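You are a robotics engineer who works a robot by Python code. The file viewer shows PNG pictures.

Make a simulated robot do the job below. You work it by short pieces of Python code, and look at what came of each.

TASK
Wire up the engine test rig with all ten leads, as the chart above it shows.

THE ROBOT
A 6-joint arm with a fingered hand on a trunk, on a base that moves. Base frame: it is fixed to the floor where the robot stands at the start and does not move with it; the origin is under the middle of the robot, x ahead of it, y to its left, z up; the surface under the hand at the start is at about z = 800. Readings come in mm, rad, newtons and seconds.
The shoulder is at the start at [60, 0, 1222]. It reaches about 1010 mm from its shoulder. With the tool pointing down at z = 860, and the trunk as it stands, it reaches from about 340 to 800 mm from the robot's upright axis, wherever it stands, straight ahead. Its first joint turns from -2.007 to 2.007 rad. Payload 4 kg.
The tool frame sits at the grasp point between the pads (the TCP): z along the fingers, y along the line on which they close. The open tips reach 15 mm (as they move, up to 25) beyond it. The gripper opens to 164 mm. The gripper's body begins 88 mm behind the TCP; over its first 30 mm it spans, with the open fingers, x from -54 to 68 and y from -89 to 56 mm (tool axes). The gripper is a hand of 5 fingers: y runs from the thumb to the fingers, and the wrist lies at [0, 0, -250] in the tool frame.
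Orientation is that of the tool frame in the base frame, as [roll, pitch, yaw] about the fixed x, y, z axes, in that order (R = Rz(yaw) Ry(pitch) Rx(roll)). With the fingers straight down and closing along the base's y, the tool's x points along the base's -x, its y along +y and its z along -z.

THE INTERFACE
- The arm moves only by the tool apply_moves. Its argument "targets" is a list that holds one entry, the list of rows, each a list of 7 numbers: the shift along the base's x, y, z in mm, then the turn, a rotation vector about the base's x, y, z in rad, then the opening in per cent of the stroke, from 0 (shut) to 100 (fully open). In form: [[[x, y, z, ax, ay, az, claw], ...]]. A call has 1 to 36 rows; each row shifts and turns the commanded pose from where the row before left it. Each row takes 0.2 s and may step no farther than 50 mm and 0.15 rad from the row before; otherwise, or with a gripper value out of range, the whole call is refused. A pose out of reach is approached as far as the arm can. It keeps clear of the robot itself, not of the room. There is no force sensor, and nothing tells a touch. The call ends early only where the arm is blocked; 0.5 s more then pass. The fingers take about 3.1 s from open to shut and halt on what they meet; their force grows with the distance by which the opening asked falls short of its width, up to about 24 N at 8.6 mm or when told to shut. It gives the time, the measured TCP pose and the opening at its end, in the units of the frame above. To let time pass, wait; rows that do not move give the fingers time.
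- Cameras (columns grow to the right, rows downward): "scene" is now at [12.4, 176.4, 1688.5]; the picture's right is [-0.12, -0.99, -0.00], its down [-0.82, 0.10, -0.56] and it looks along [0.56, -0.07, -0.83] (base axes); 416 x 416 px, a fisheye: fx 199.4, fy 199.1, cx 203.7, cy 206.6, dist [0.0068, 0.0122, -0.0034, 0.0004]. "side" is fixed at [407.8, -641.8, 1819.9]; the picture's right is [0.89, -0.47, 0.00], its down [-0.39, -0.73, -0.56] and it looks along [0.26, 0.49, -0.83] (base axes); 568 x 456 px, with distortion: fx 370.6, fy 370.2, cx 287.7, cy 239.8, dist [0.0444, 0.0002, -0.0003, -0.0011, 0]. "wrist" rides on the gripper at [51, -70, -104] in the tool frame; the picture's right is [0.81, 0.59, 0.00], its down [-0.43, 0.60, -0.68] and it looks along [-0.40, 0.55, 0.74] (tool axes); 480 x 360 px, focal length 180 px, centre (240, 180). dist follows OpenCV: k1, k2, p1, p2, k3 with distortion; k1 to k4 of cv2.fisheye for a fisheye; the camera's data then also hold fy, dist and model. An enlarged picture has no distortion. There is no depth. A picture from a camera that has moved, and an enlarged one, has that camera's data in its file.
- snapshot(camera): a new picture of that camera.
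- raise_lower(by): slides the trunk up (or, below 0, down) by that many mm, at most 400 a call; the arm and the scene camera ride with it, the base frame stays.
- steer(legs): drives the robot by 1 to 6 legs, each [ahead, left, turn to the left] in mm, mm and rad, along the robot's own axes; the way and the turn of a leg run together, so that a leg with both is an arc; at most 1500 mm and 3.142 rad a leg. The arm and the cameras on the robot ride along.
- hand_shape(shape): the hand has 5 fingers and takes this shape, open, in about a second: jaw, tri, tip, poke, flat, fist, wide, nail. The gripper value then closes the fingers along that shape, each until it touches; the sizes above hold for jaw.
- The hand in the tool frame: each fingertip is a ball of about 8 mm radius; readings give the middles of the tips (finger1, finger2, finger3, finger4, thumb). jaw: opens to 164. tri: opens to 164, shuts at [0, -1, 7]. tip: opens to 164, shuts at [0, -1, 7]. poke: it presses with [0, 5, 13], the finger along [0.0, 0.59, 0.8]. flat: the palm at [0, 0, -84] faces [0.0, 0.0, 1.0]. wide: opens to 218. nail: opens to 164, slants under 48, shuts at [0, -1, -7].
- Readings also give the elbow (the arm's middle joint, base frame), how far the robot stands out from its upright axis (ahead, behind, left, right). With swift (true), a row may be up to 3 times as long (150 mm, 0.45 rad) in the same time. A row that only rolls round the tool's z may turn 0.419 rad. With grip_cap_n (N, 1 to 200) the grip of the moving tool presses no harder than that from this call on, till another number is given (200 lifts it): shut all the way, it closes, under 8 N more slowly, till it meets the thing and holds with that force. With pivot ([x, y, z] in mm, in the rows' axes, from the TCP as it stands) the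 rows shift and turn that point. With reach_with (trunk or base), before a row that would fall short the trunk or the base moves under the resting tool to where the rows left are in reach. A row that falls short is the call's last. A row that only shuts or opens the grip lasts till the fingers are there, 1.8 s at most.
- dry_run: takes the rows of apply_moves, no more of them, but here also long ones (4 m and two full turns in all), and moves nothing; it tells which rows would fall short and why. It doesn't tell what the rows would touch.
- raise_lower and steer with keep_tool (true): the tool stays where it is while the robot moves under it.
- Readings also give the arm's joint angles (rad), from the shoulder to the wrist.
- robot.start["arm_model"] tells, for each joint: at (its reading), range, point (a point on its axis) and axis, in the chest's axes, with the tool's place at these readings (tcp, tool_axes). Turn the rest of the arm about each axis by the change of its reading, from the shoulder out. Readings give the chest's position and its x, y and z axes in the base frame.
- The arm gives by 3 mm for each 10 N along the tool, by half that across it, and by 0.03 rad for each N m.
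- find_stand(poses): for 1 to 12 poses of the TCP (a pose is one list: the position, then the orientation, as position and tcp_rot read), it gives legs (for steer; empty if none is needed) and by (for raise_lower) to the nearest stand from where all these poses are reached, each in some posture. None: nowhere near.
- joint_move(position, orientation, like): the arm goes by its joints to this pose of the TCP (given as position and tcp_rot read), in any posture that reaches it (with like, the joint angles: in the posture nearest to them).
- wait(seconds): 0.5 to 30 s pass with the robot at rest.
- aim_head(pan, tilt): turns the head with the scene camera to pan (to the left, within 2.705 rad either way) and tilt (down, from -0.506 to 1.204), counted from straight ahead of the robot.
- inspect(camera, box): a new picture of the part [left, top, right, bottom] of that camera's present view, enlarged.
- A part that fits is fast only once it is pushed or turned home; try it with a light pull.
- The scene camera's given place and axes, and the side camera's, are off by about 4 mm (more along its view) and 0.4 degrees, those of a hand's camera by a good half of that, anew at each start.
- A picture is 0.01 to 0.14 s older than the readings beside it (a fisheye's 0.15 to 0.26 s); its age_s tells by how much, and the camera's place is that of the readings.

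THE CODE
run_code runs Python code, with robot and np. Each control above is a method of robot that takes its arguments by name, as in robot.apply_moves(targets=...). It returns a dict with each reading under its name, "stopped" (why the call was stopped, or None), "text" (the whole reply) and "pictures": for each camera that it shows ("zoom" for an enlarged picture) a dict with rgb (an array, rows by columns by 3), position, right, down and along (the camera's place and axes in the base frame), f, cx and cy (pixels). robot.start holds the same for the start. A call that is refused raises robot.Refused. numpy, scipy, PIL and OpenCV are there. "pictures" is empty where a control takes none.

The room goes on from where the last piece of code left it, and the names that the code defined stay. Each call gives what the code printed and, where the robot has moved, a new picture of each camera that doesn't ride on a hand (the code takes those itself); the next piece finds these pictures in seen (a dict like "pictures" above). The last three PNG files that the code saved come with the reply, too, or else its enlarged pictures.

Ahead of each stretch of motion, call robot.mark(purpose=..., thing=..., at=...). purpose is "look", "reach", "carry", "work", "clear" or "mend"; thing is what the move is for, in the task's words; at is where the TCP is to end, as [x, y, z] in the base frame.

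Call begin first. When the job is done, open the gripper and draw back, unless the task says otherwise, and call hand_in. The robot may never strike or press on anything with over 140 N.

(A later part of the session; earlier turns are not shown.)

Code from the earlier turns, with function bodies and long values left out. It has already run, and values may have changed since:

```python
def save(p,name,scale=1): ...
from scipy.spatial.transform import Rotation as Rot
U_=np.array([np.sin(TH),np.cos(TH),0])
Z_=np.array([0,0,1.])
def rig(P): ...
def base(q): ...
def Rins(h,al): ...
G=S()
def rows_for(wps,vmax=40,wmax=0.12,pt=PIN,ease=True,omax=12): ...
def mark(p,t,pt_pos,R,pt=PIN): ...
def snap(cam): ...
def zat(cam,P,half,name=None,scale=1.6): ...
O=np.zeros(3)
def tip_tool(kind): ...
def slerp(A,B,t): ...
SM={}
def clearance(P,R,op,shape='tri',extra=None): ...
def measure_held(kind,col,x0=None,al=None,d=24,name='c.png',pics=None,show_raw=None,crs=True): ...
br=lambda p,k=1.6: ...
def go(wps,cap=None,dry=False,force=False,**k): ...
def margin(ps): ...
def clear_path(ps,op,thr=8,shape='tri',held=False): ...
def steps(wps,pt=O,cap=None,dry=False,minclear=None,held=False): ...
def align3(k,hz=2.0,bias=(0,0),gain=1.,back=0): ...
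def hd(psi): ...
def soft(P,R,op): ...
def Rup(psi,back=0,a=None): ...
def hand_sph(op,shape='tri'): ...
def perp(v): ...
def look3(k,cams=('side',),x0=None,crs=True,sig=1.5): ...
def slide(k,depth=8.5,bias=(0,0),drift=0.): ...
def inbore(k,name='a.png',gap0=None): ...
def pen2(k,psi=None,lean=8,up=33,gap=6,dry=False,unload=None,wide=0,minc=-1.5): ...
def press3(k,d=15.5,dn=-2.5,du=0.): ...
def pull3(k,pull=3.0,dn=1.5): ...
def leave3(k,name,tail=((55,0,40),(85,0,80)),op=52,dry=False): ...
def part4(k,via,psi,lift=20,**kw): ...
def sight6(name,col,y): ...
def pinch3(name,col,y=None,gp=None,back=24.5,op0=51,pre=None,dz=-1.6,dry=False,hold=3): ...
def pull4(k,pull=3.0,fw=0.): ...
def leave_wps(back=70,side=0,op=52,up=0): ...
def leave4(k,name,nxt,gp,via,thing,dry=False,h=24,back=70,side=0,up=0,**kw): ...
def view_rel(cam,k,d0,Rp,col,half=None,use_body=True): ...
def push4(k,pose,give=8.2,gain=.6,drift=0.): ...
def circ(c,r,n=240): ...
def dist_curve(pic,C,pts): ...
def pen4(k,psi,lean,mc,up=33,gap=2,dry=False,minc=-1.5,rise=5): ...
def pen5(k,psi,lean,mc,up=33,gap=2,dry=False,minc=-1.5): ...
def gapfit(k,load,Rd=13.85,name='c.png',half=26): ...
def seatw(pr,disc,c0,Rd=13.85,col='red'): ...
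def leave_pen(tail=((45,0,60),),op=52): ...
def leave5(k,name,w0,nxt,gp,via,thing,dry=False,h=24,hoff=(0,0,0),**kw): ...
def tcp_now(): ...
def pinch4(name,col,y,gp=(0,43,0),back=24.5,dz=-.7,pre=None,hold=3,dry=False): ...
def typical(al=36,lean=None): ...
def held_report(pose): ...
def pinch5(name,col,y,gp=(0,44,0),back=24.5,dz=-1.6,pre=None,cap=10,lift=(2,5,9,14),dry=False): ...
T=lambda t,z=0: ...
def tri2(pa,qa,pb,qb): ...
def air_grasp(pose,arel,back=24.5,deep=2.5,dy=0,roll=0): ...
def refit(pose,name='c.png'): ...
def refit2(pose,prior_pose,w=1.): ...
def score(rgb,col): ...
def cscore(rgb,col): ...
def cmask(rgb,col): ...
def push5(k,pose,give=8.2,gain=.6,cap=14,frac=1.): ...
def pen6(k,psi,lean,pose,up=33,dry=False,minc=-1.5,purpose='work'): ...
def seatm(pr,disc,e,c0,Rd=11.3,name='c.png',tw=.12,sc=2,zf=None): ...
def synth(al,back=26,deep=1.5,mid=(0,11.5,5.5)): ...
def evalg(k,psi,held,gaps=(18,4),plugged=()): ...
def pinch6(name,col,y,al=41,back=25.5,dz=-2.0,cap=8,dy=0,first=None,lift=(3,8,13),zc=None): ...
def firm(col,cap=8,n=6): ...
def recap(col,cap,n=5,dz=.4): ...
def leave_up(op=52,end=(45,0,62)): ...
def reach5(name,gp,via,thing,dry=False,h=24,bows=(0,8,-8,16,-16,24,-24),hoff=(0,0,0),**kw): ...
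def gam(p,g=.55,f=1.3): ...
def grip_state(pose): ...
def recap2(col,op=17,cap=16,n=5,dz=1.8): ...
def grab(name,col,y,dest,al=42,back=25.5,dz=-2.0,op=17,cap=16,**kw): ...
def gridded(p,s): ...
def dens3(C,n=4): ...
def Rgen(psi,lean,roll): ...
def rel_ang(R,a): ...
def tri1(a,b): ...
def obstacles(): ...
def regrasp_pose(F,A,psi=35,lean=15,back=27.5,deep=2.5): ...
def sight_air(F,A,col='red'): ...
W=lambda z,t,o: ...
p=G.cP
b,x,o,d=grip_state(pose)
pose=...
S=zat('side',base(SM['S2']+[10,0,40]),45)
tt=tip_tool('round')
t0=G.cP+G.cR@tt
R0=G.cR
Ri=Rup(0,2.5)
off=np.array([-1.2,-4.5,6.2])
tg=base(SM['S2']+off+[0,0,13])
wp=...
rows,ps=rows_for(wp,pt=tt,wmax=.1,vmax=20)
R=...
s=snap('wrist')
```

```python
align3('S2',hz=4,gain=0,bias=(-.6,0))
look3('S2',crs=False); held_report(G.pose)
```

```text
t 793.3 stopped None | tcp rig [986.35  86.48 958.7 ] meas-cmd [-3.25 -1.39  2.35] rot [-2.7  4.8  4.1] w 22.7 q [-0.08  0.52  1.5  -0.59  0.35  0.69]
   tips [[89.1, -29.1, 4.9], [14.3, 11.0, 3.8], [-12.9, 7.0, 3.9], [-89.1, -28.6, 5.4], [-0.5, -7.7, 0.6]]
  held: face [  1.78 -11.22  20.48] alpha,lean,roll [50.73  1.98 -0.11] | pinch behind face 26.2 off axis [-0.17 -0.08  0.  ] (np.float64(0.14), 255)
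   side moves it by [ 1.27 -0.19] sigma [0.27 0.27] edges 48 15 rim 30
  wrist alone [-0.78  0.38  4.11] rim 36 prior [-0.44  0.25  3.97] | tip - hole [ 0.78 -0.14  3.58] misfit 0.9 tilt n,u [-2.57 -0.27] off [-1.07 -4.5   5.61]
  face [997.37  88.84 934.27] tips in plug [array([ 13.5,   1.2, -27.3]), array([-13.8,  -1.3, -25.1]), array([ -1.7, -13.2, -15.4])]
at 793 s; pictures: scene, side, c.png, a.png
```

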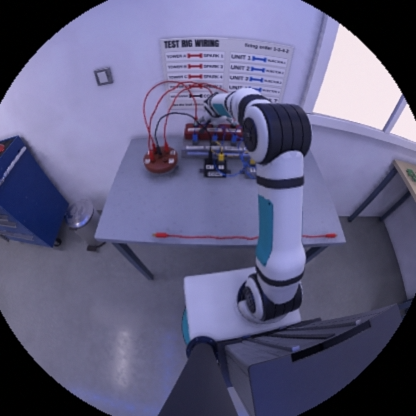

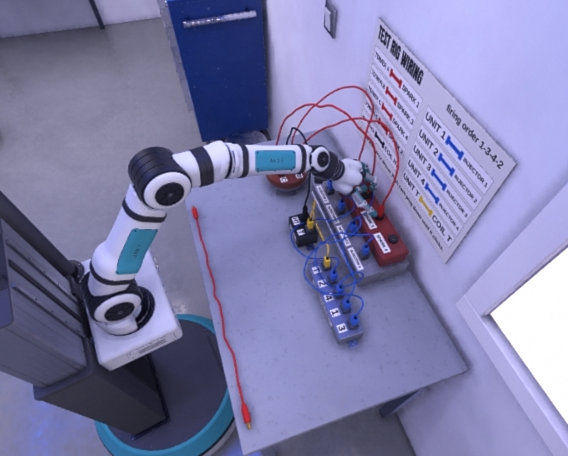

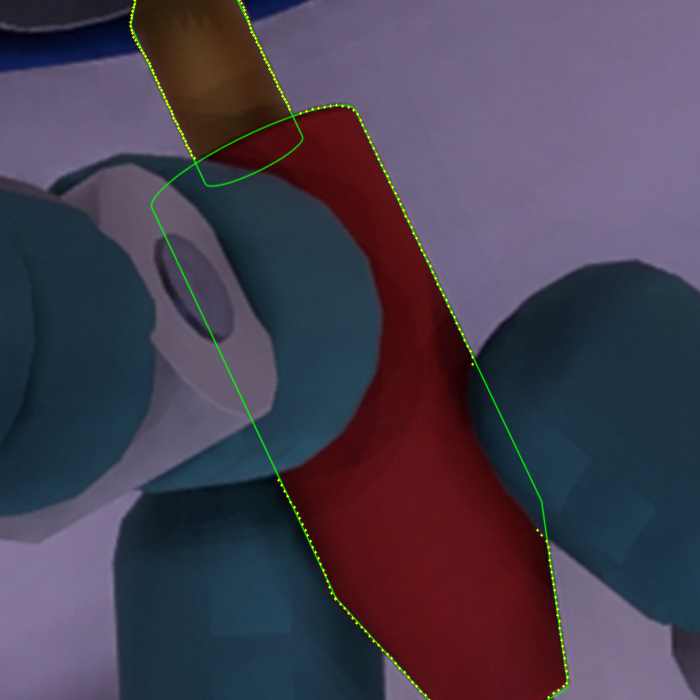

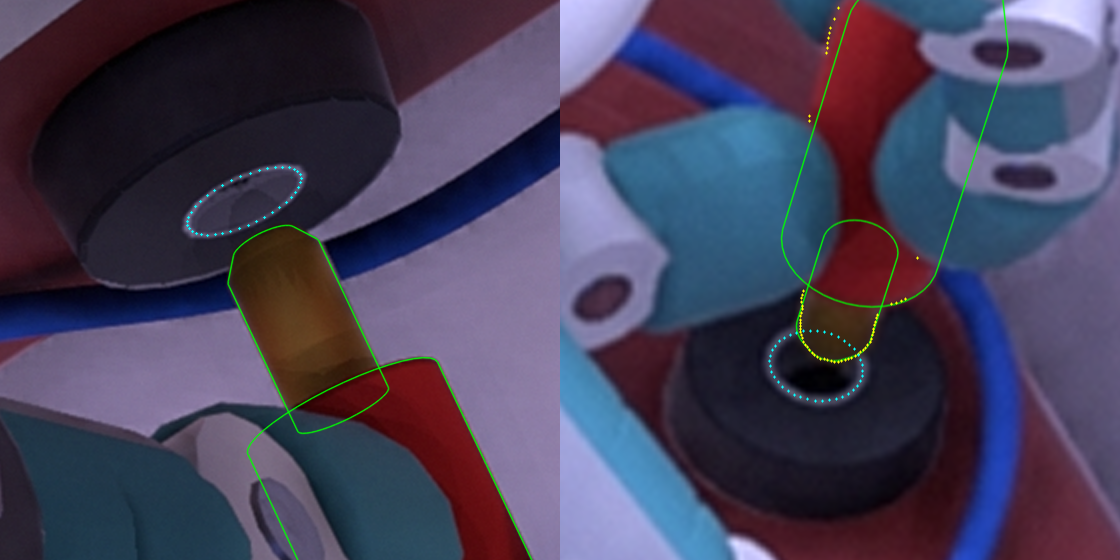

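```python
slide('S2',5,bias=(-.5,-.1),drift=0); print(G.mc0)
pose=inbore('S2'); held_report(pose)
S=zat('side',base(SM['S2']+[0,0,8]),16); save(br(S,1.7),'s.png',1.3)
```

```text
t 794.4 stopped None | tcp rig [985.57  87.57 952.  ] meas-cmd [-2.75 -0.34  4.22] rot [0.3 0.8 5.3] w 22.7 q [-0.08  0.53  1.51 -0.62  0.34  0.72]
   tips [[89.1, -29.1, 4.9], [14.3, 11.0, 3.8], [-12.8, 9.2, 4.0], [-89.1, -28.6, 5.4], [-0.5, -7.7, 0.6]]
  down 6.7 load 1.9
2.3265798628725065
  held: face [  1.59 -10.6   20.68] alpha,lean,roll [49.55  1.45  0.05] | pinch behind face 26.7 off axis [-0.17  0.66  0.  ] (np.float64(0.11), 207)
  load 1.9 gap about 12.1 face-hole [ 0.81 -0.13] tilt n,u [-1.16 -0.62] meas-cmd [-2.75 -0.34  4.22]
  face [996.74  88.78 926.08] tips in plug [array([ 13.4,   1.2, -27.1]), array([-13.7,   0.2, -26.2]), array([ -1.7, -13.4, -15.3])]
at 795 s; pictures: scene, side, c.png, a.png, s.png
```

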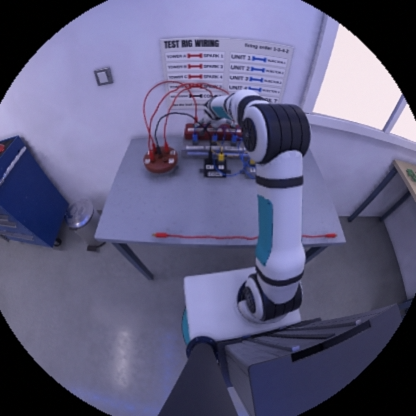

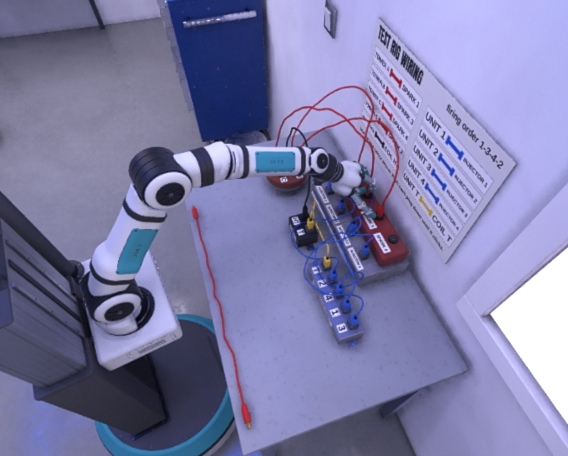

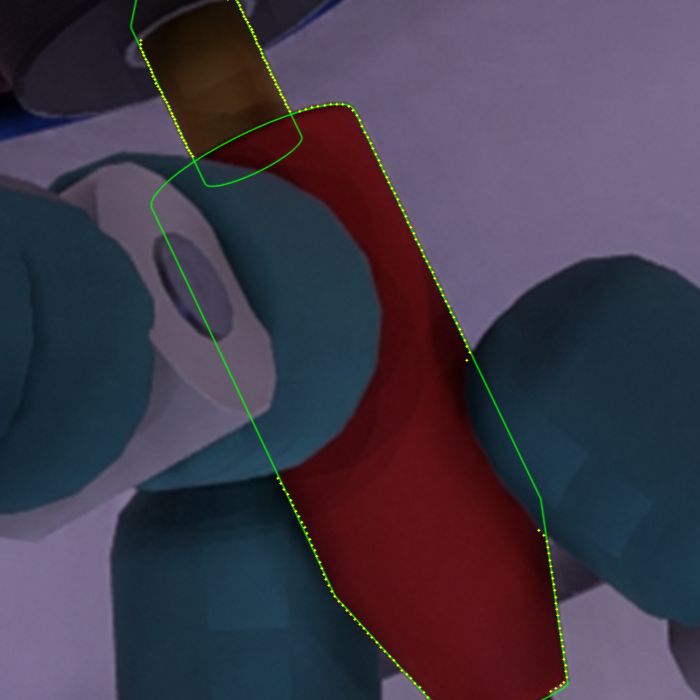

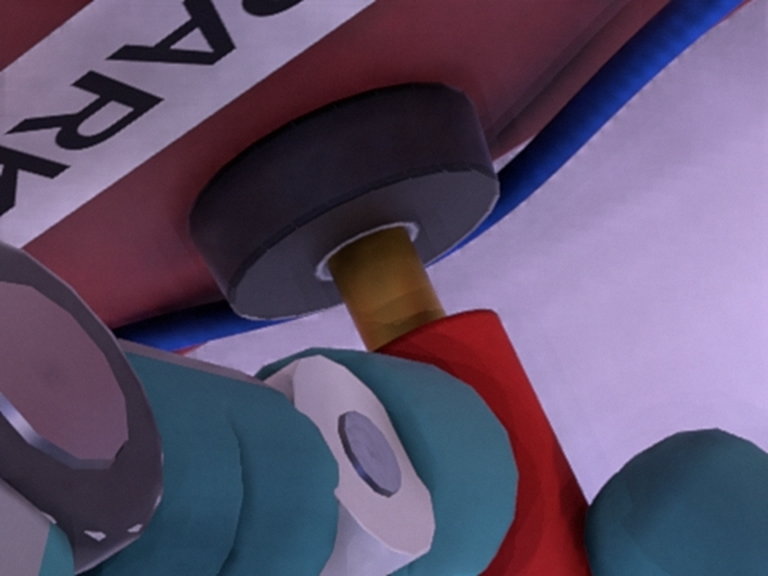

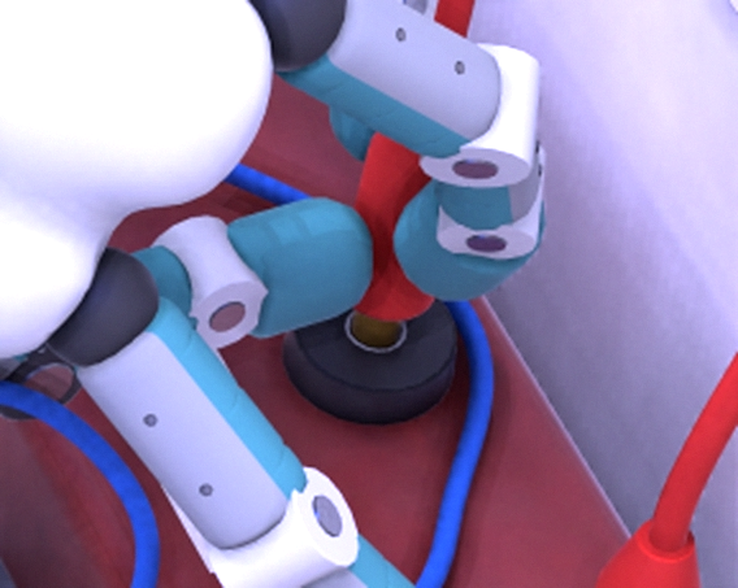

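```python
mid=(G.tips[1]+G.tips[2])/2; mid[0]=0; p=G.cP+G.cR@mid; R=G.cR; z0=G.P[2]; G.mc0=2.0
Rr=lambda a:Rot.from_rotvec(U_*np.radians(a)).as_matrix()@R
wp=[(p+base(d),Rr(a),3) for d,a in [((0,0,-2.5),0),((.2,-.1,-4.5),1.5),((.4,-.2,-6),3.5),((.6,-.2,-7),5.5),((.7,-.2,-7.6),6)]]
print(rel_ang(Rr(6),-Z_))
mark('work',G.thing,G.cP-[0,0,10],G.cR,O); steps(wp,pt=mid,cap=17)
pose=inbore('S2'); held_report(pose)
S=zat('side',base(SM['S2']+[0,0,8]),16); save(br(S,1.7),'s.png',1.3)
```

```text
(np.float64(42.43339384186658), np.float64(2.0612401451502644))
t 796.3 stopped None | tcp rig [985.76  88.31 947.  ] meas-cmd [-2.79  0.6   5.79] rot [ 4.  -5.   6.7] w 19.2 q [-0.07  0.56  1.42 -0.39  0.46  0.49]
   tips [[89.0, -27.8, 4.9], [14.3, 11.0, 3.8], [-14.2, 7.3, 4.1], [-89.1, -28.6, 5.4], [-0.9, -5.8, -0.5]]
  held: face [ 0.84 -8.17 22.23] alpha,lean,roll [44.5   0.45  0.34] | pinch behind face 25.2 off axis [-0.59 -0.46  0.  ] (np.float64(0.16), 161)
  load 3.8 gap about 7.2 face-hole [ 1.7  -0.95] tilt n,u [-1.76 -1.4 ] meas-cmd [-2.79  0.6   5.79]
  face [997.63  87.95 919.32] tips in plug [array([ 13.7,   0.7, -26.5]), array([-14.9,  -1.6, -23.9]), array([ -1.7, -14.2, -17.9])]
at 796 s; pictures: scene, side, c.png, a.png, s.png
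```

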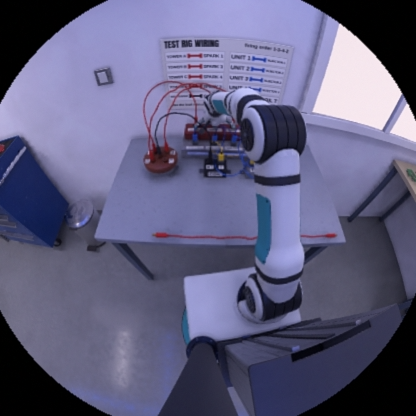

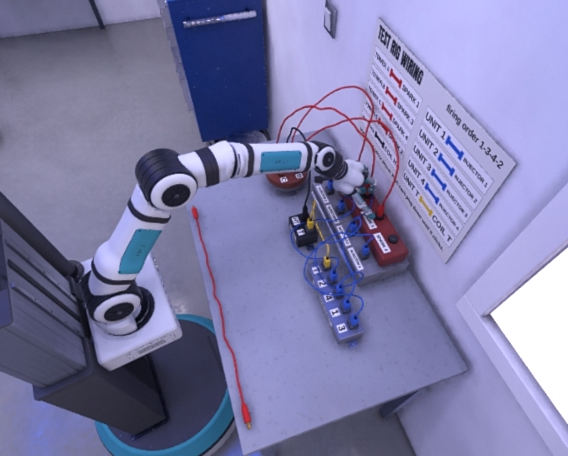

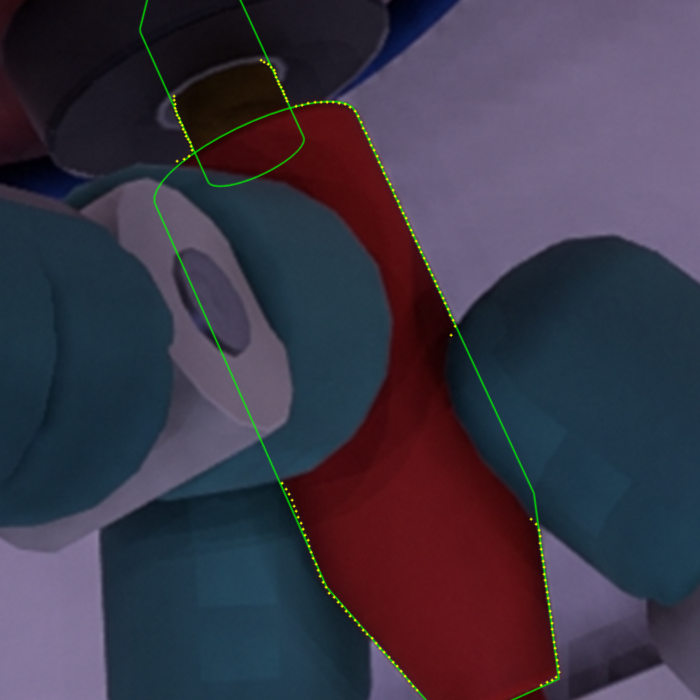

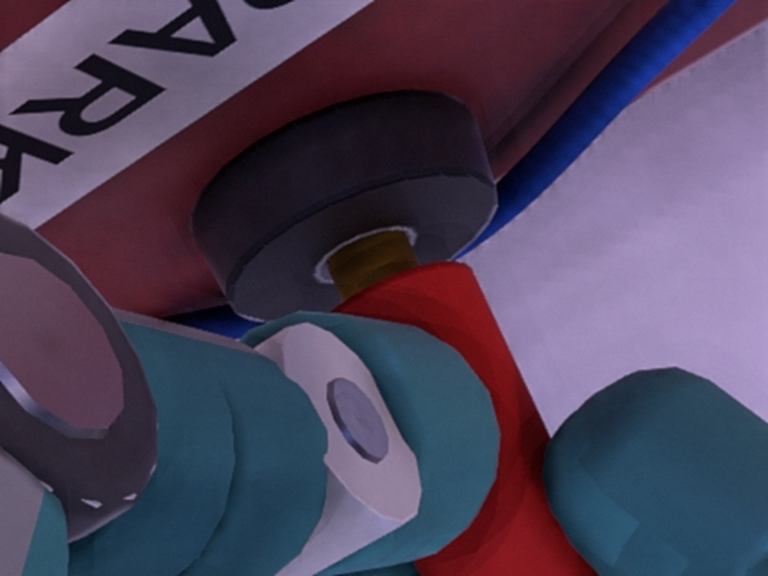

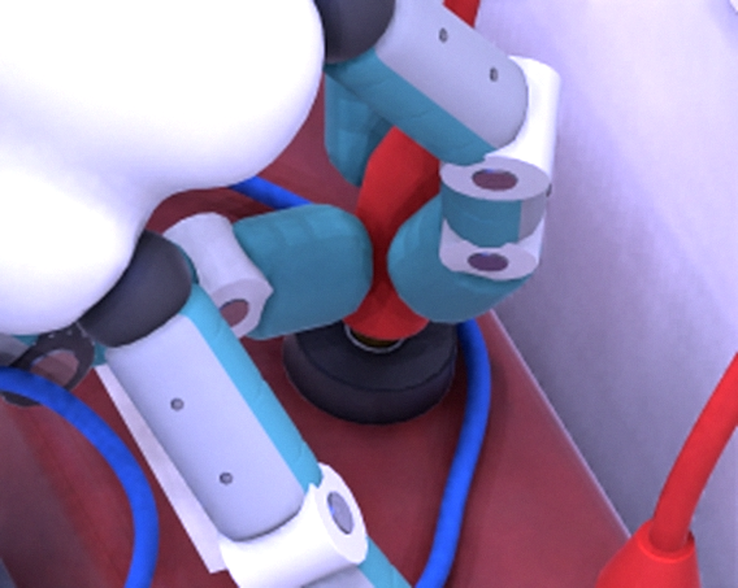

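```python
pose=push5('S2',pose,give=7.6,gain=.6,cap=19)
S=zat('side',base(SM['S2']+[0,0,8]),22); save(br(S,1.7),'s.png',1.3)
```

```text
t 797.3 stopped None | tcp rig [984.    87.94 943.6 ] meas-cmd [-4.09  0.59 13.4 ] rot [13.  -5.9  9.7] w 19.2 q [-0.07  0.56  1.43 -0.38  0.44  0.48]
   tips [[89.5, -27.0, 4.9], [14.3, 11.0, 3.8], [-14.2, 7.3, 4.1], [-89.1, -28.6, 5.4], [0.0, -3.9, 0.0]]
  asked 11.0 went down 3.4
  held: face [ 0.77 -6.56 21.28] alpha,lean,roll [44.06  0.49 -0.05] | pinch behind face 23.4 off axis [-0.52 -0.76 -0.  ] (np.float64(0.16), 144)
  load 11.4 gap about 5.6 face-hole [ 1.79 -1.11] tilt n,u [-1.27 -0.85] meas-cmd [-4.09  0.59 13.4 ]
  face [997.72  87.79 910.11] tips in plug [array([ 13.7,   0.5, -24.7]), array([-14.8,  -2. , -22.1]), array([ -0.6, -12.9, -17.1])]
at 797 s; pictures: scene, side, c.png, a.png, s.png
```

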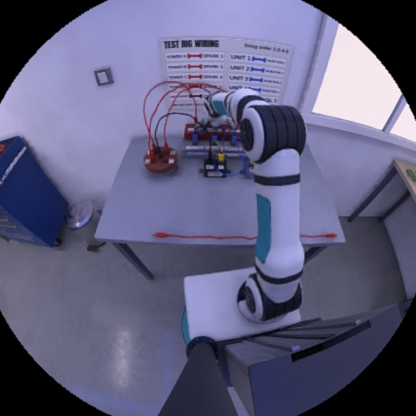

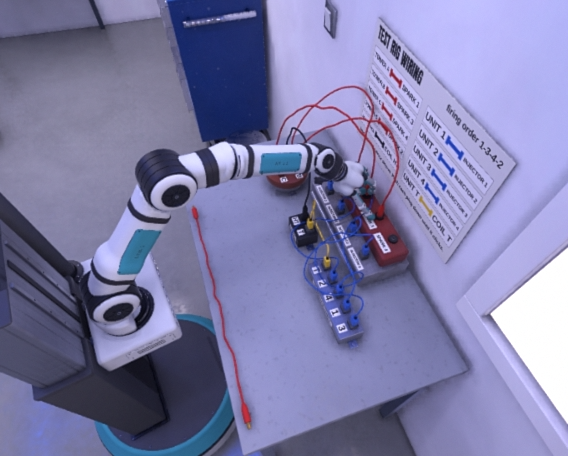

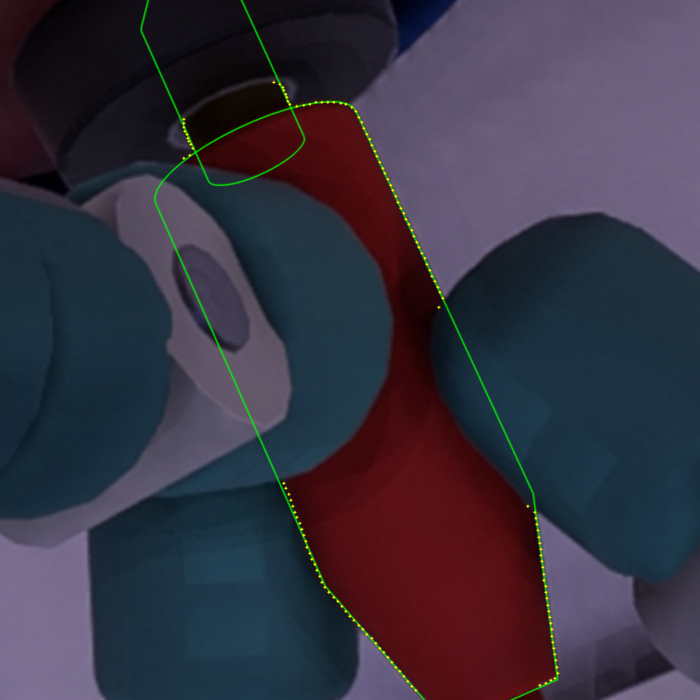

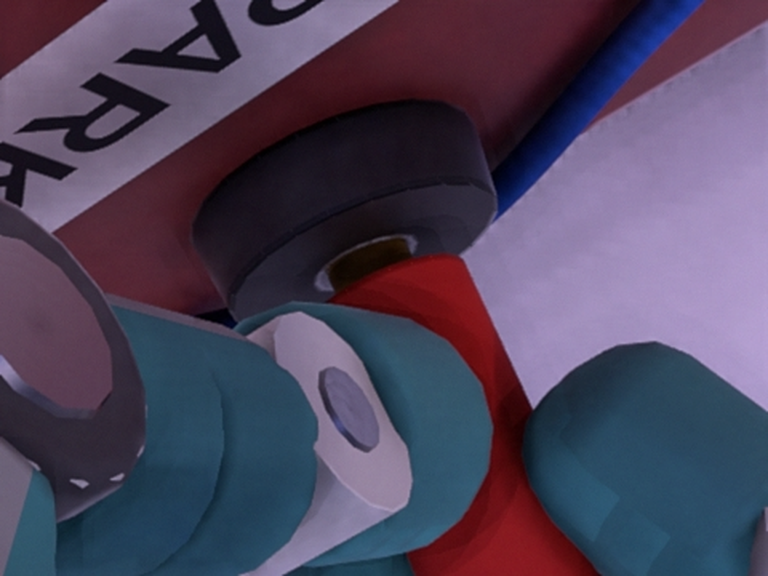

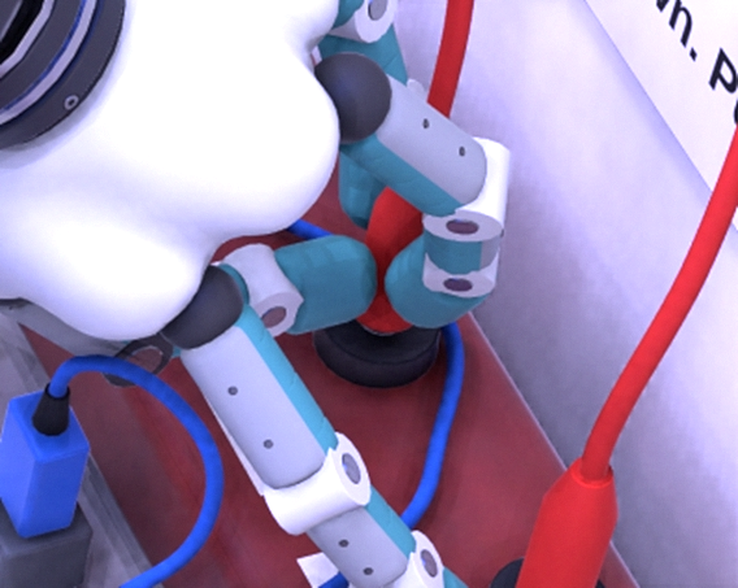

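```python
s=snap('wrist'); save(br(s,1.4),'w.png',2)
P_=G.P-base([0,0,G.mc0]); f1=P_+G.R@G.tips[0]; print('f1',rig(f1),'f4',rig(P_+G.R@G.tips[3]),'S1',SM['S1']+G.off)
c=clearance(G.cP+[0,0,11.4],G.R,17); print(['%s-%s %.0f'%(*a,b) for a,b in sorted(c.items(),key=lambda a:a[1])[:8]])
S=robot.inspect(camera='scene',box=[185,115,235,150])['pictures']['zoom']; save(br(S,1.3),'a.png',2)
S=zat('side',base([960,90,925]),45); save(br(S,1.4),'s.png',1.8)
```

```text
f1 [966.19 176.65 917.61] f4 [968.01  -1.93 920.27] S1 [995.93 178.9  915.91]
['th-bootI2 1', 'f1-cover 3', 'f1-S1 7', 'f4-S3 8', 'f4-cover 8', 'th-plugI2 11', 'f4-plugS3 12', 'f1-plugS1 12']
at 797 s; pictures: w.png, a.png, s.png
```

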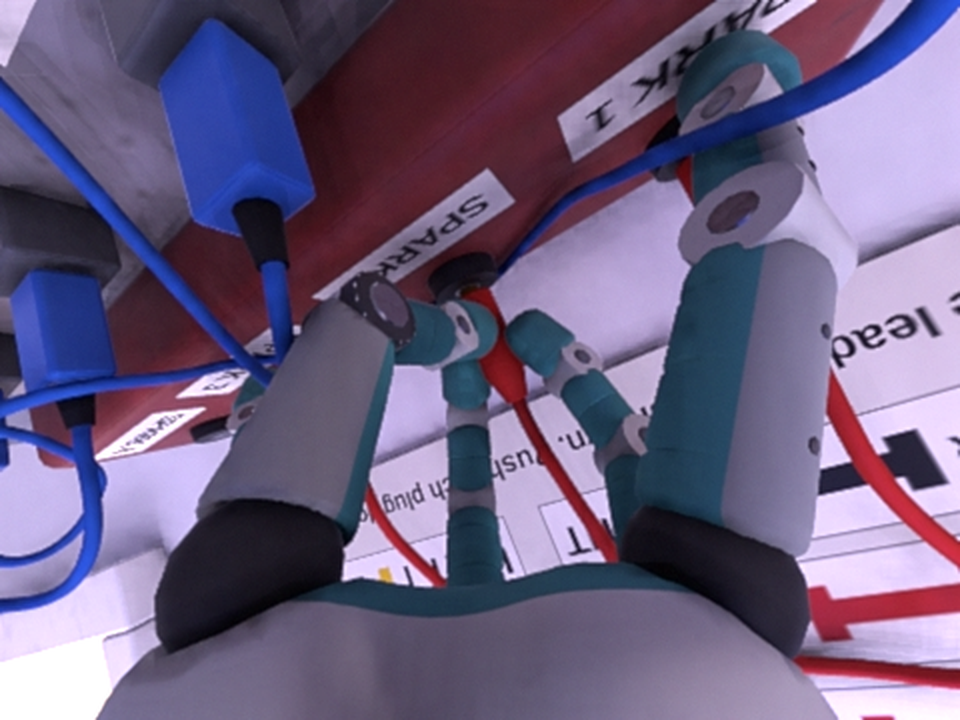

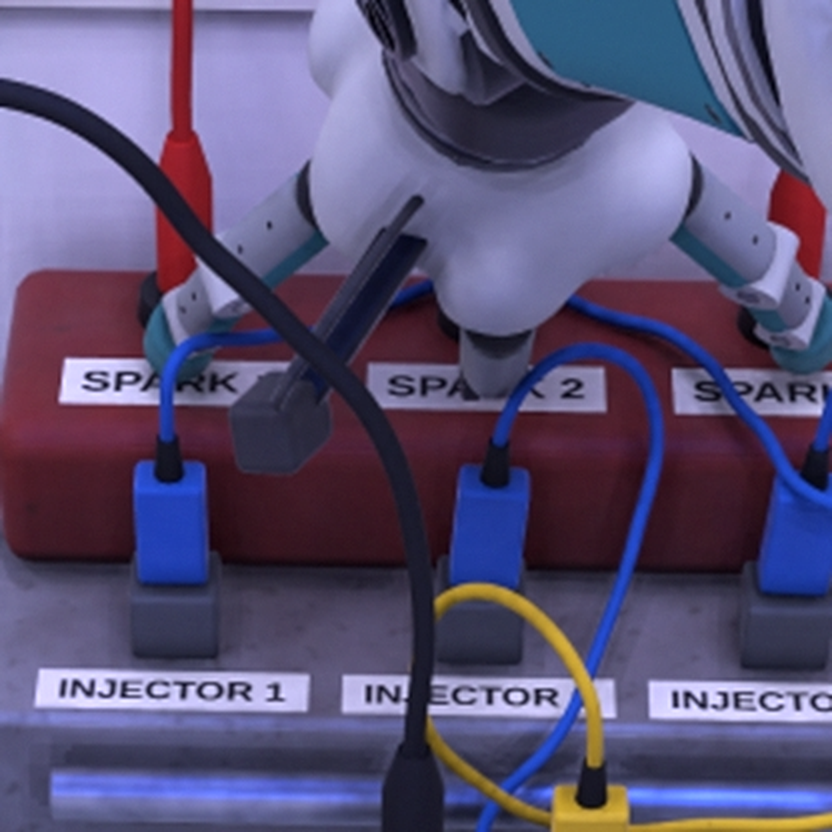

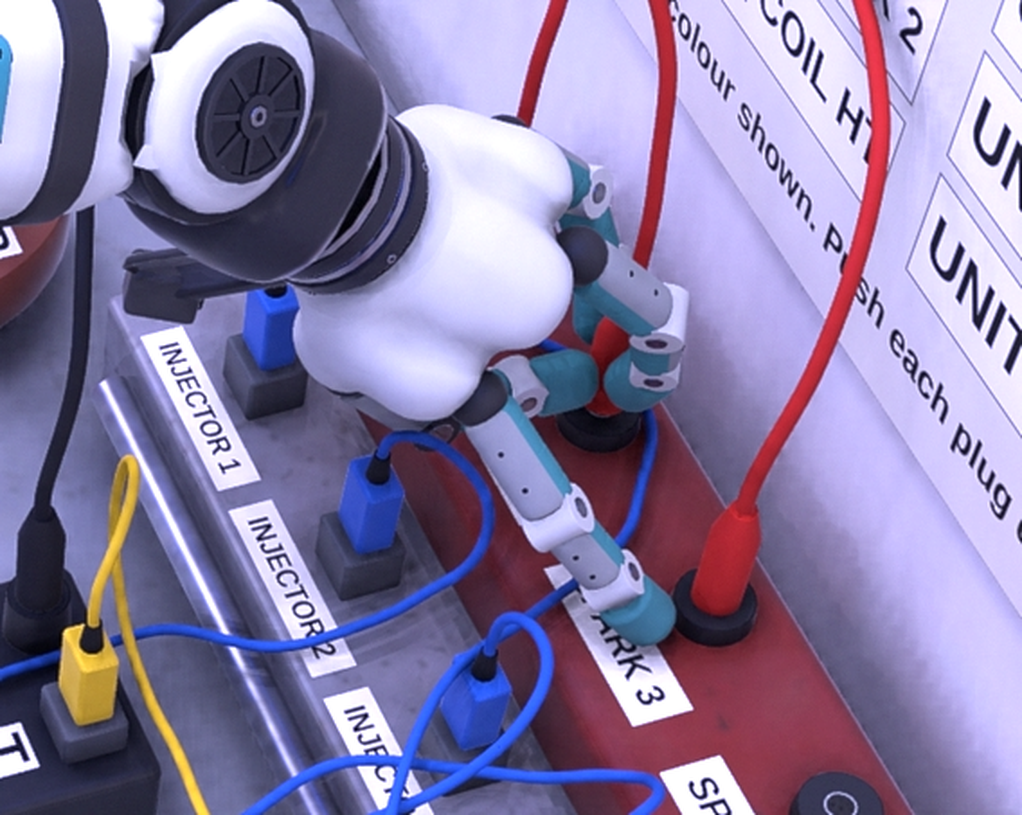

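```python
mid=(G.tips[1]+G.tips[2])/2; mid[0]=0; p=G.cP+G.cR@mid; R0=G.cR; R1=Rins(hd(0),27.5)
wp=[(p+base(d),slerp(R0,R1,s),3) for d,s in [((-.2,0,4),.08),((-.4,0,6.5),.3),((-.6,0,7.5),.58),((-.8,0,8),.85),((-.8,0,8),1)]]
ps=steps(wp,pt=mid,dry=True); print(np.round(margin(ps),2))
Pe=ps[-1][0]+[0,0,3.4-5.6-1.5]; print('f1,f4 z when home',[rig(Pe+R1@G.tips[i]).round(1) for i in (0,3)],['%s-%s %.0f'%(*a,b) for a,b in sorted(clearance(Pe,R1,17).items(),key=lambda a:a[1])[:6]])
mark('mend',G.thing,ps[-1][0],R1,O); steps(wp,pt=mid,cap=17)
pose=inbore('S2'); held_report(pose)
S=zat('side',base(SM['S2']+[0,0,8]),22); save(br(S,1.7),'s.png',1.3)
```

```text
[0.55 0.48 0.11]
f1,f4 z when home [array([965.1, 177. , 920.2]), array([963.9,  -1.6, 919. ])] ['f1-cover 7', 'f4-cover 7', 'th-bootI2 10', 'th-S2 11', 'f1-S1 12', 'f2-S2 14']
t 798.8 stopped None | tcp rig [983.26  86.2  944.9 ] meas-cmd [-3.51 -1.31  4.17] rot [  2.1 -10.6  10.9] w 17.5 q [-0.05  0.68  1.13 -0.12  0.85  0.25]
   tips [[89.3, -27.9, 4.9], [14.2, 8.7, 6.0], [-12.5, 7.0, 3.7], [-89.1, -28.6, 5.4], [-0.3, -4.0, -0.2]]
  held: face [ 0.57 -2.09 24.37] alpha,lean,roll [26.16 -0.91  0.  ] | pinch behind face 21.9 off axis [-0.07  0.31  0.  ] (np.float64(0.21), 132)
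  load 2.2 gap about 4.5 face-hole [ 0.48 -0.67] tilt n,u [ 1.96 -0.77] meas-cmd [-3.51 -1.31  4.17]
  face [996.4   88.23 918.25] tips in plug [array([ 13.3,   1.6, -21.5]), array([-13.4,  -1. , -22.4]), array([ -1.2, -12.6, -21.2])]
at 799 s; pictures: scene, side, c.png, a.png, s.png
```

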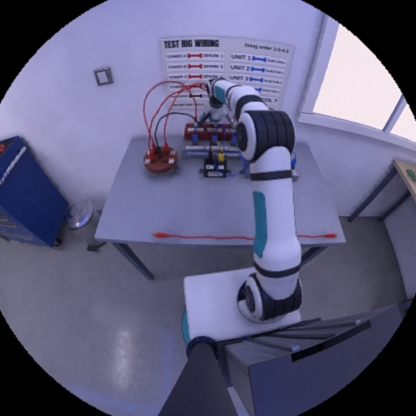

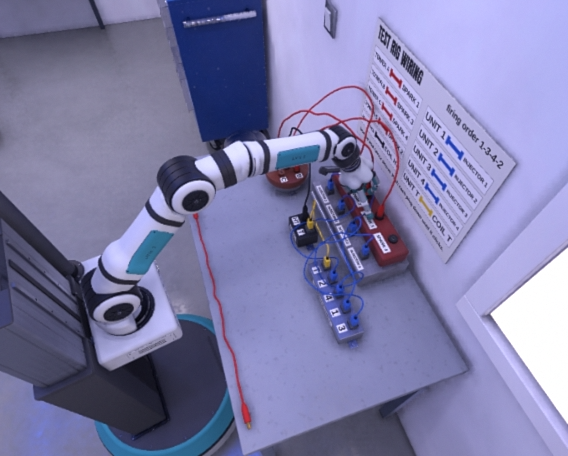

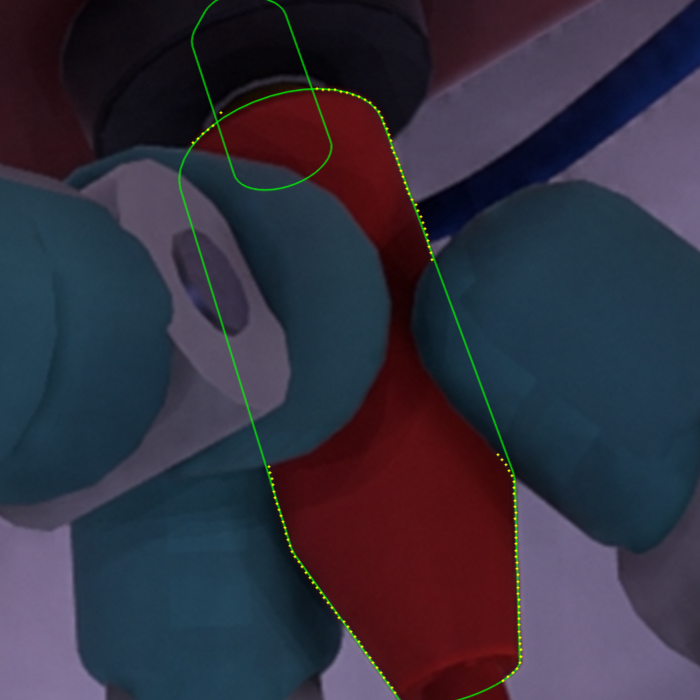

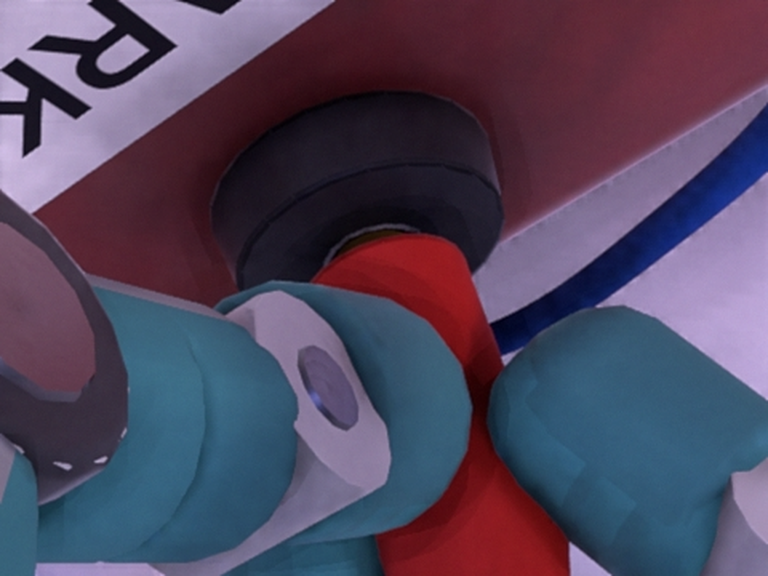

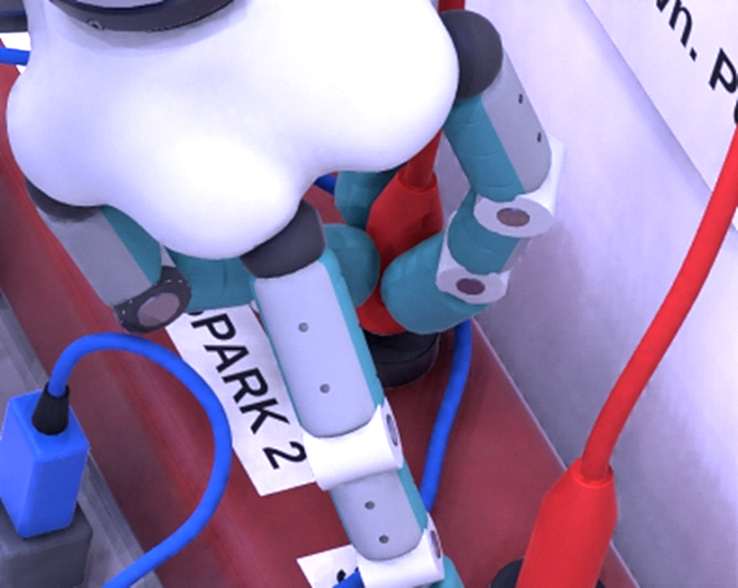

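```python
pose=push5('S2',pose,give=8.2,gain=.5,cap=21)
print('f1,f4',[rig(G.P-base([0,0,G.mc0])+G.R@G.tips[i]).round(1) for i in (0,3)])
S=zat('side',base(SM['S2']+[0,0,8]),16); save(br(S,1.7),'s.png',1.3)
```

```text
t 800.3 stopped None | tcp rig [983.85  88.22 939.5 ] meas-cmd [-3.34  0.87  9.3 ] rot [  2.  -12.6   7.9] w 17.5 q [-0.05  0.69  1.14 -0.12  0.83  0.25]
   tips [[89.3, -27.9, 4.9], [14.2, 8.7, 6.0], [-12.5, 7.0, 3.7], [-89.1, -28.6, 5.4], [0.7, -2.1, -1.9]]
  asked 10.5 went down 5.4
  held: face [ 0.5  -1.24 23.  ] alpha,lean,roll [26.94 -0.95  0.04] | pinch behind face 20.3 off axis [ 0.01 -0.12 -0.  ] (np.float64(0.23), 118)
  load 7.3 gap about 0.7 face-hole [ 1.05 -0.94] tilt n,u [ 1.29 -0.83] meas-cmd [-3.34  0.87  9.3 ]
  face [996.97  87.97 909.35] tips in plug [array([ 13.4,   1.2, -19.9]), array([-13.4,  -1.4, -20.7]), array([ -0.2, -12. , -21.8])]
f1,f4 [array([960.9, 177.4, 920.2]), array([961.9,  -1. , 919. ])]
at 800 s; pictures: scene, side, c.png, a.png, s.png
```

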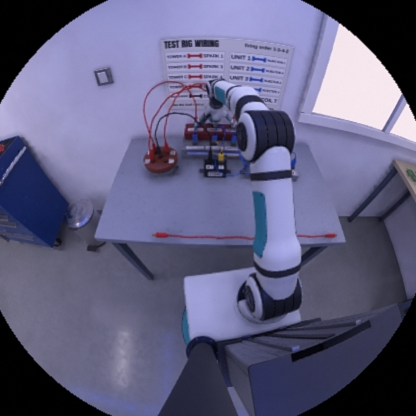

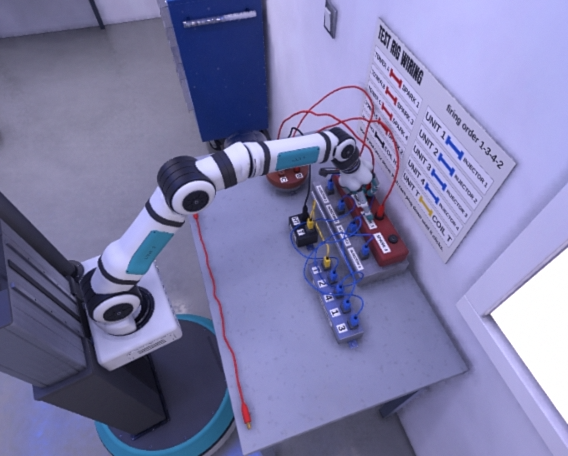

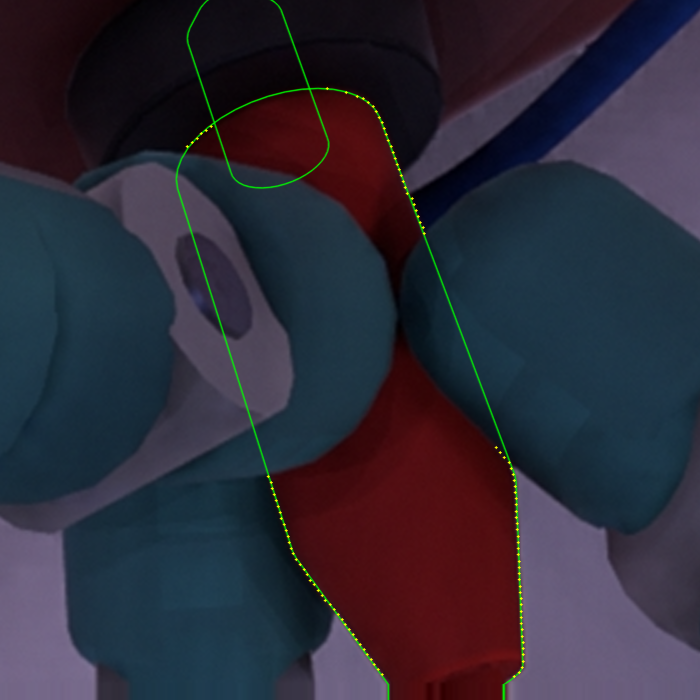

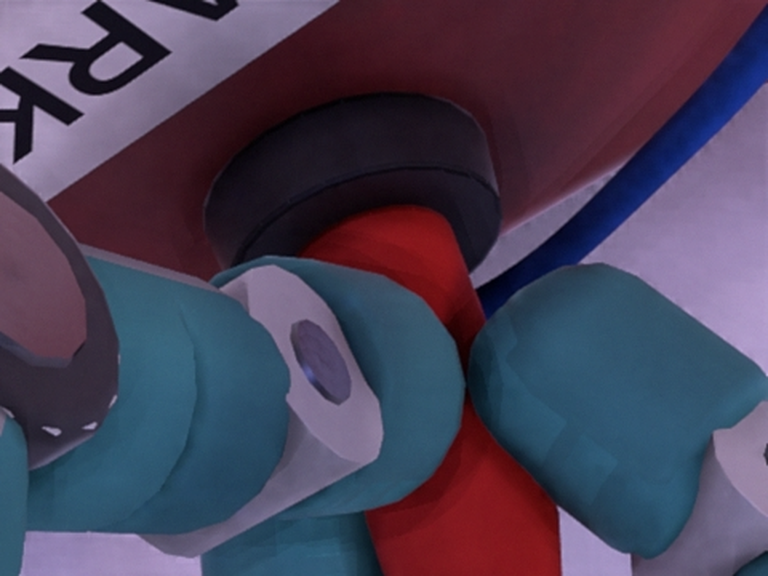

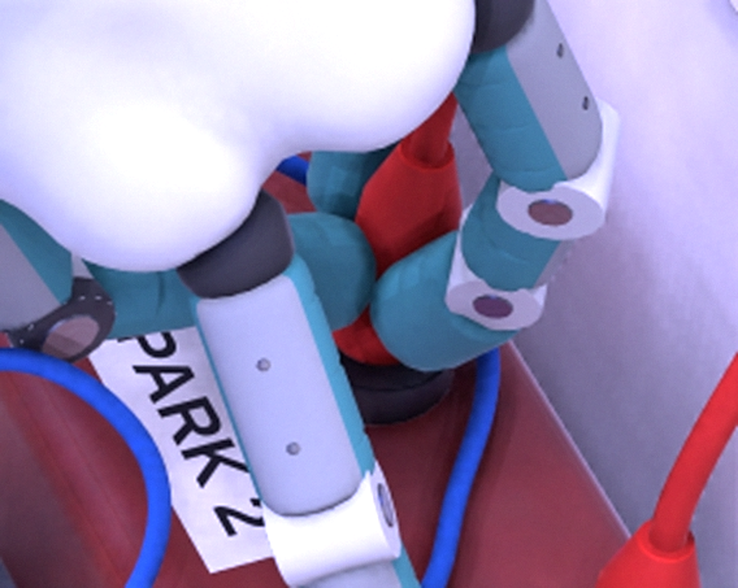

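```python
mark('work',G.thing,G.cP+[0,0,8],G.cR,O)
pull4('S2',pull=3.2)
```

```text
t 801.6 stopped None | tcp rig [985.42  86.64 941.4 ] meas-cmd [-1.78 -0.7   0.7 ] rot [ 1.  -0.6  9.9] w 17.1 q [-0.04  0.69  1.13 -0.11  0.85  0.24]
   tips [[89.3, -27.9, 4.9], [13.5, 7.8, 4.8], [-13.1, 6.1, 3.6], [-89.1, -28.6, 5.4], [-0.3, -2.9, -0.6]]
  came up 1.9, pull 1.3
  held: face [ 1.13 -2.22 24.34] alpha,lean,roll [26.1  -0.44  0.05] | pinch behind face 22.1 off axis [-1.11 -0.63  0.  ] (np.float64(0.23), 129)
  load -1.3 gap about 0.9 face-hole [ 0.55 -0.31] tilt n,u [ 1.44 -0.37] meas-cmd [-1.78 -0.7   0.7 ]
at 802 s; pictures: scene, side, c.png, a.png, s.png
```

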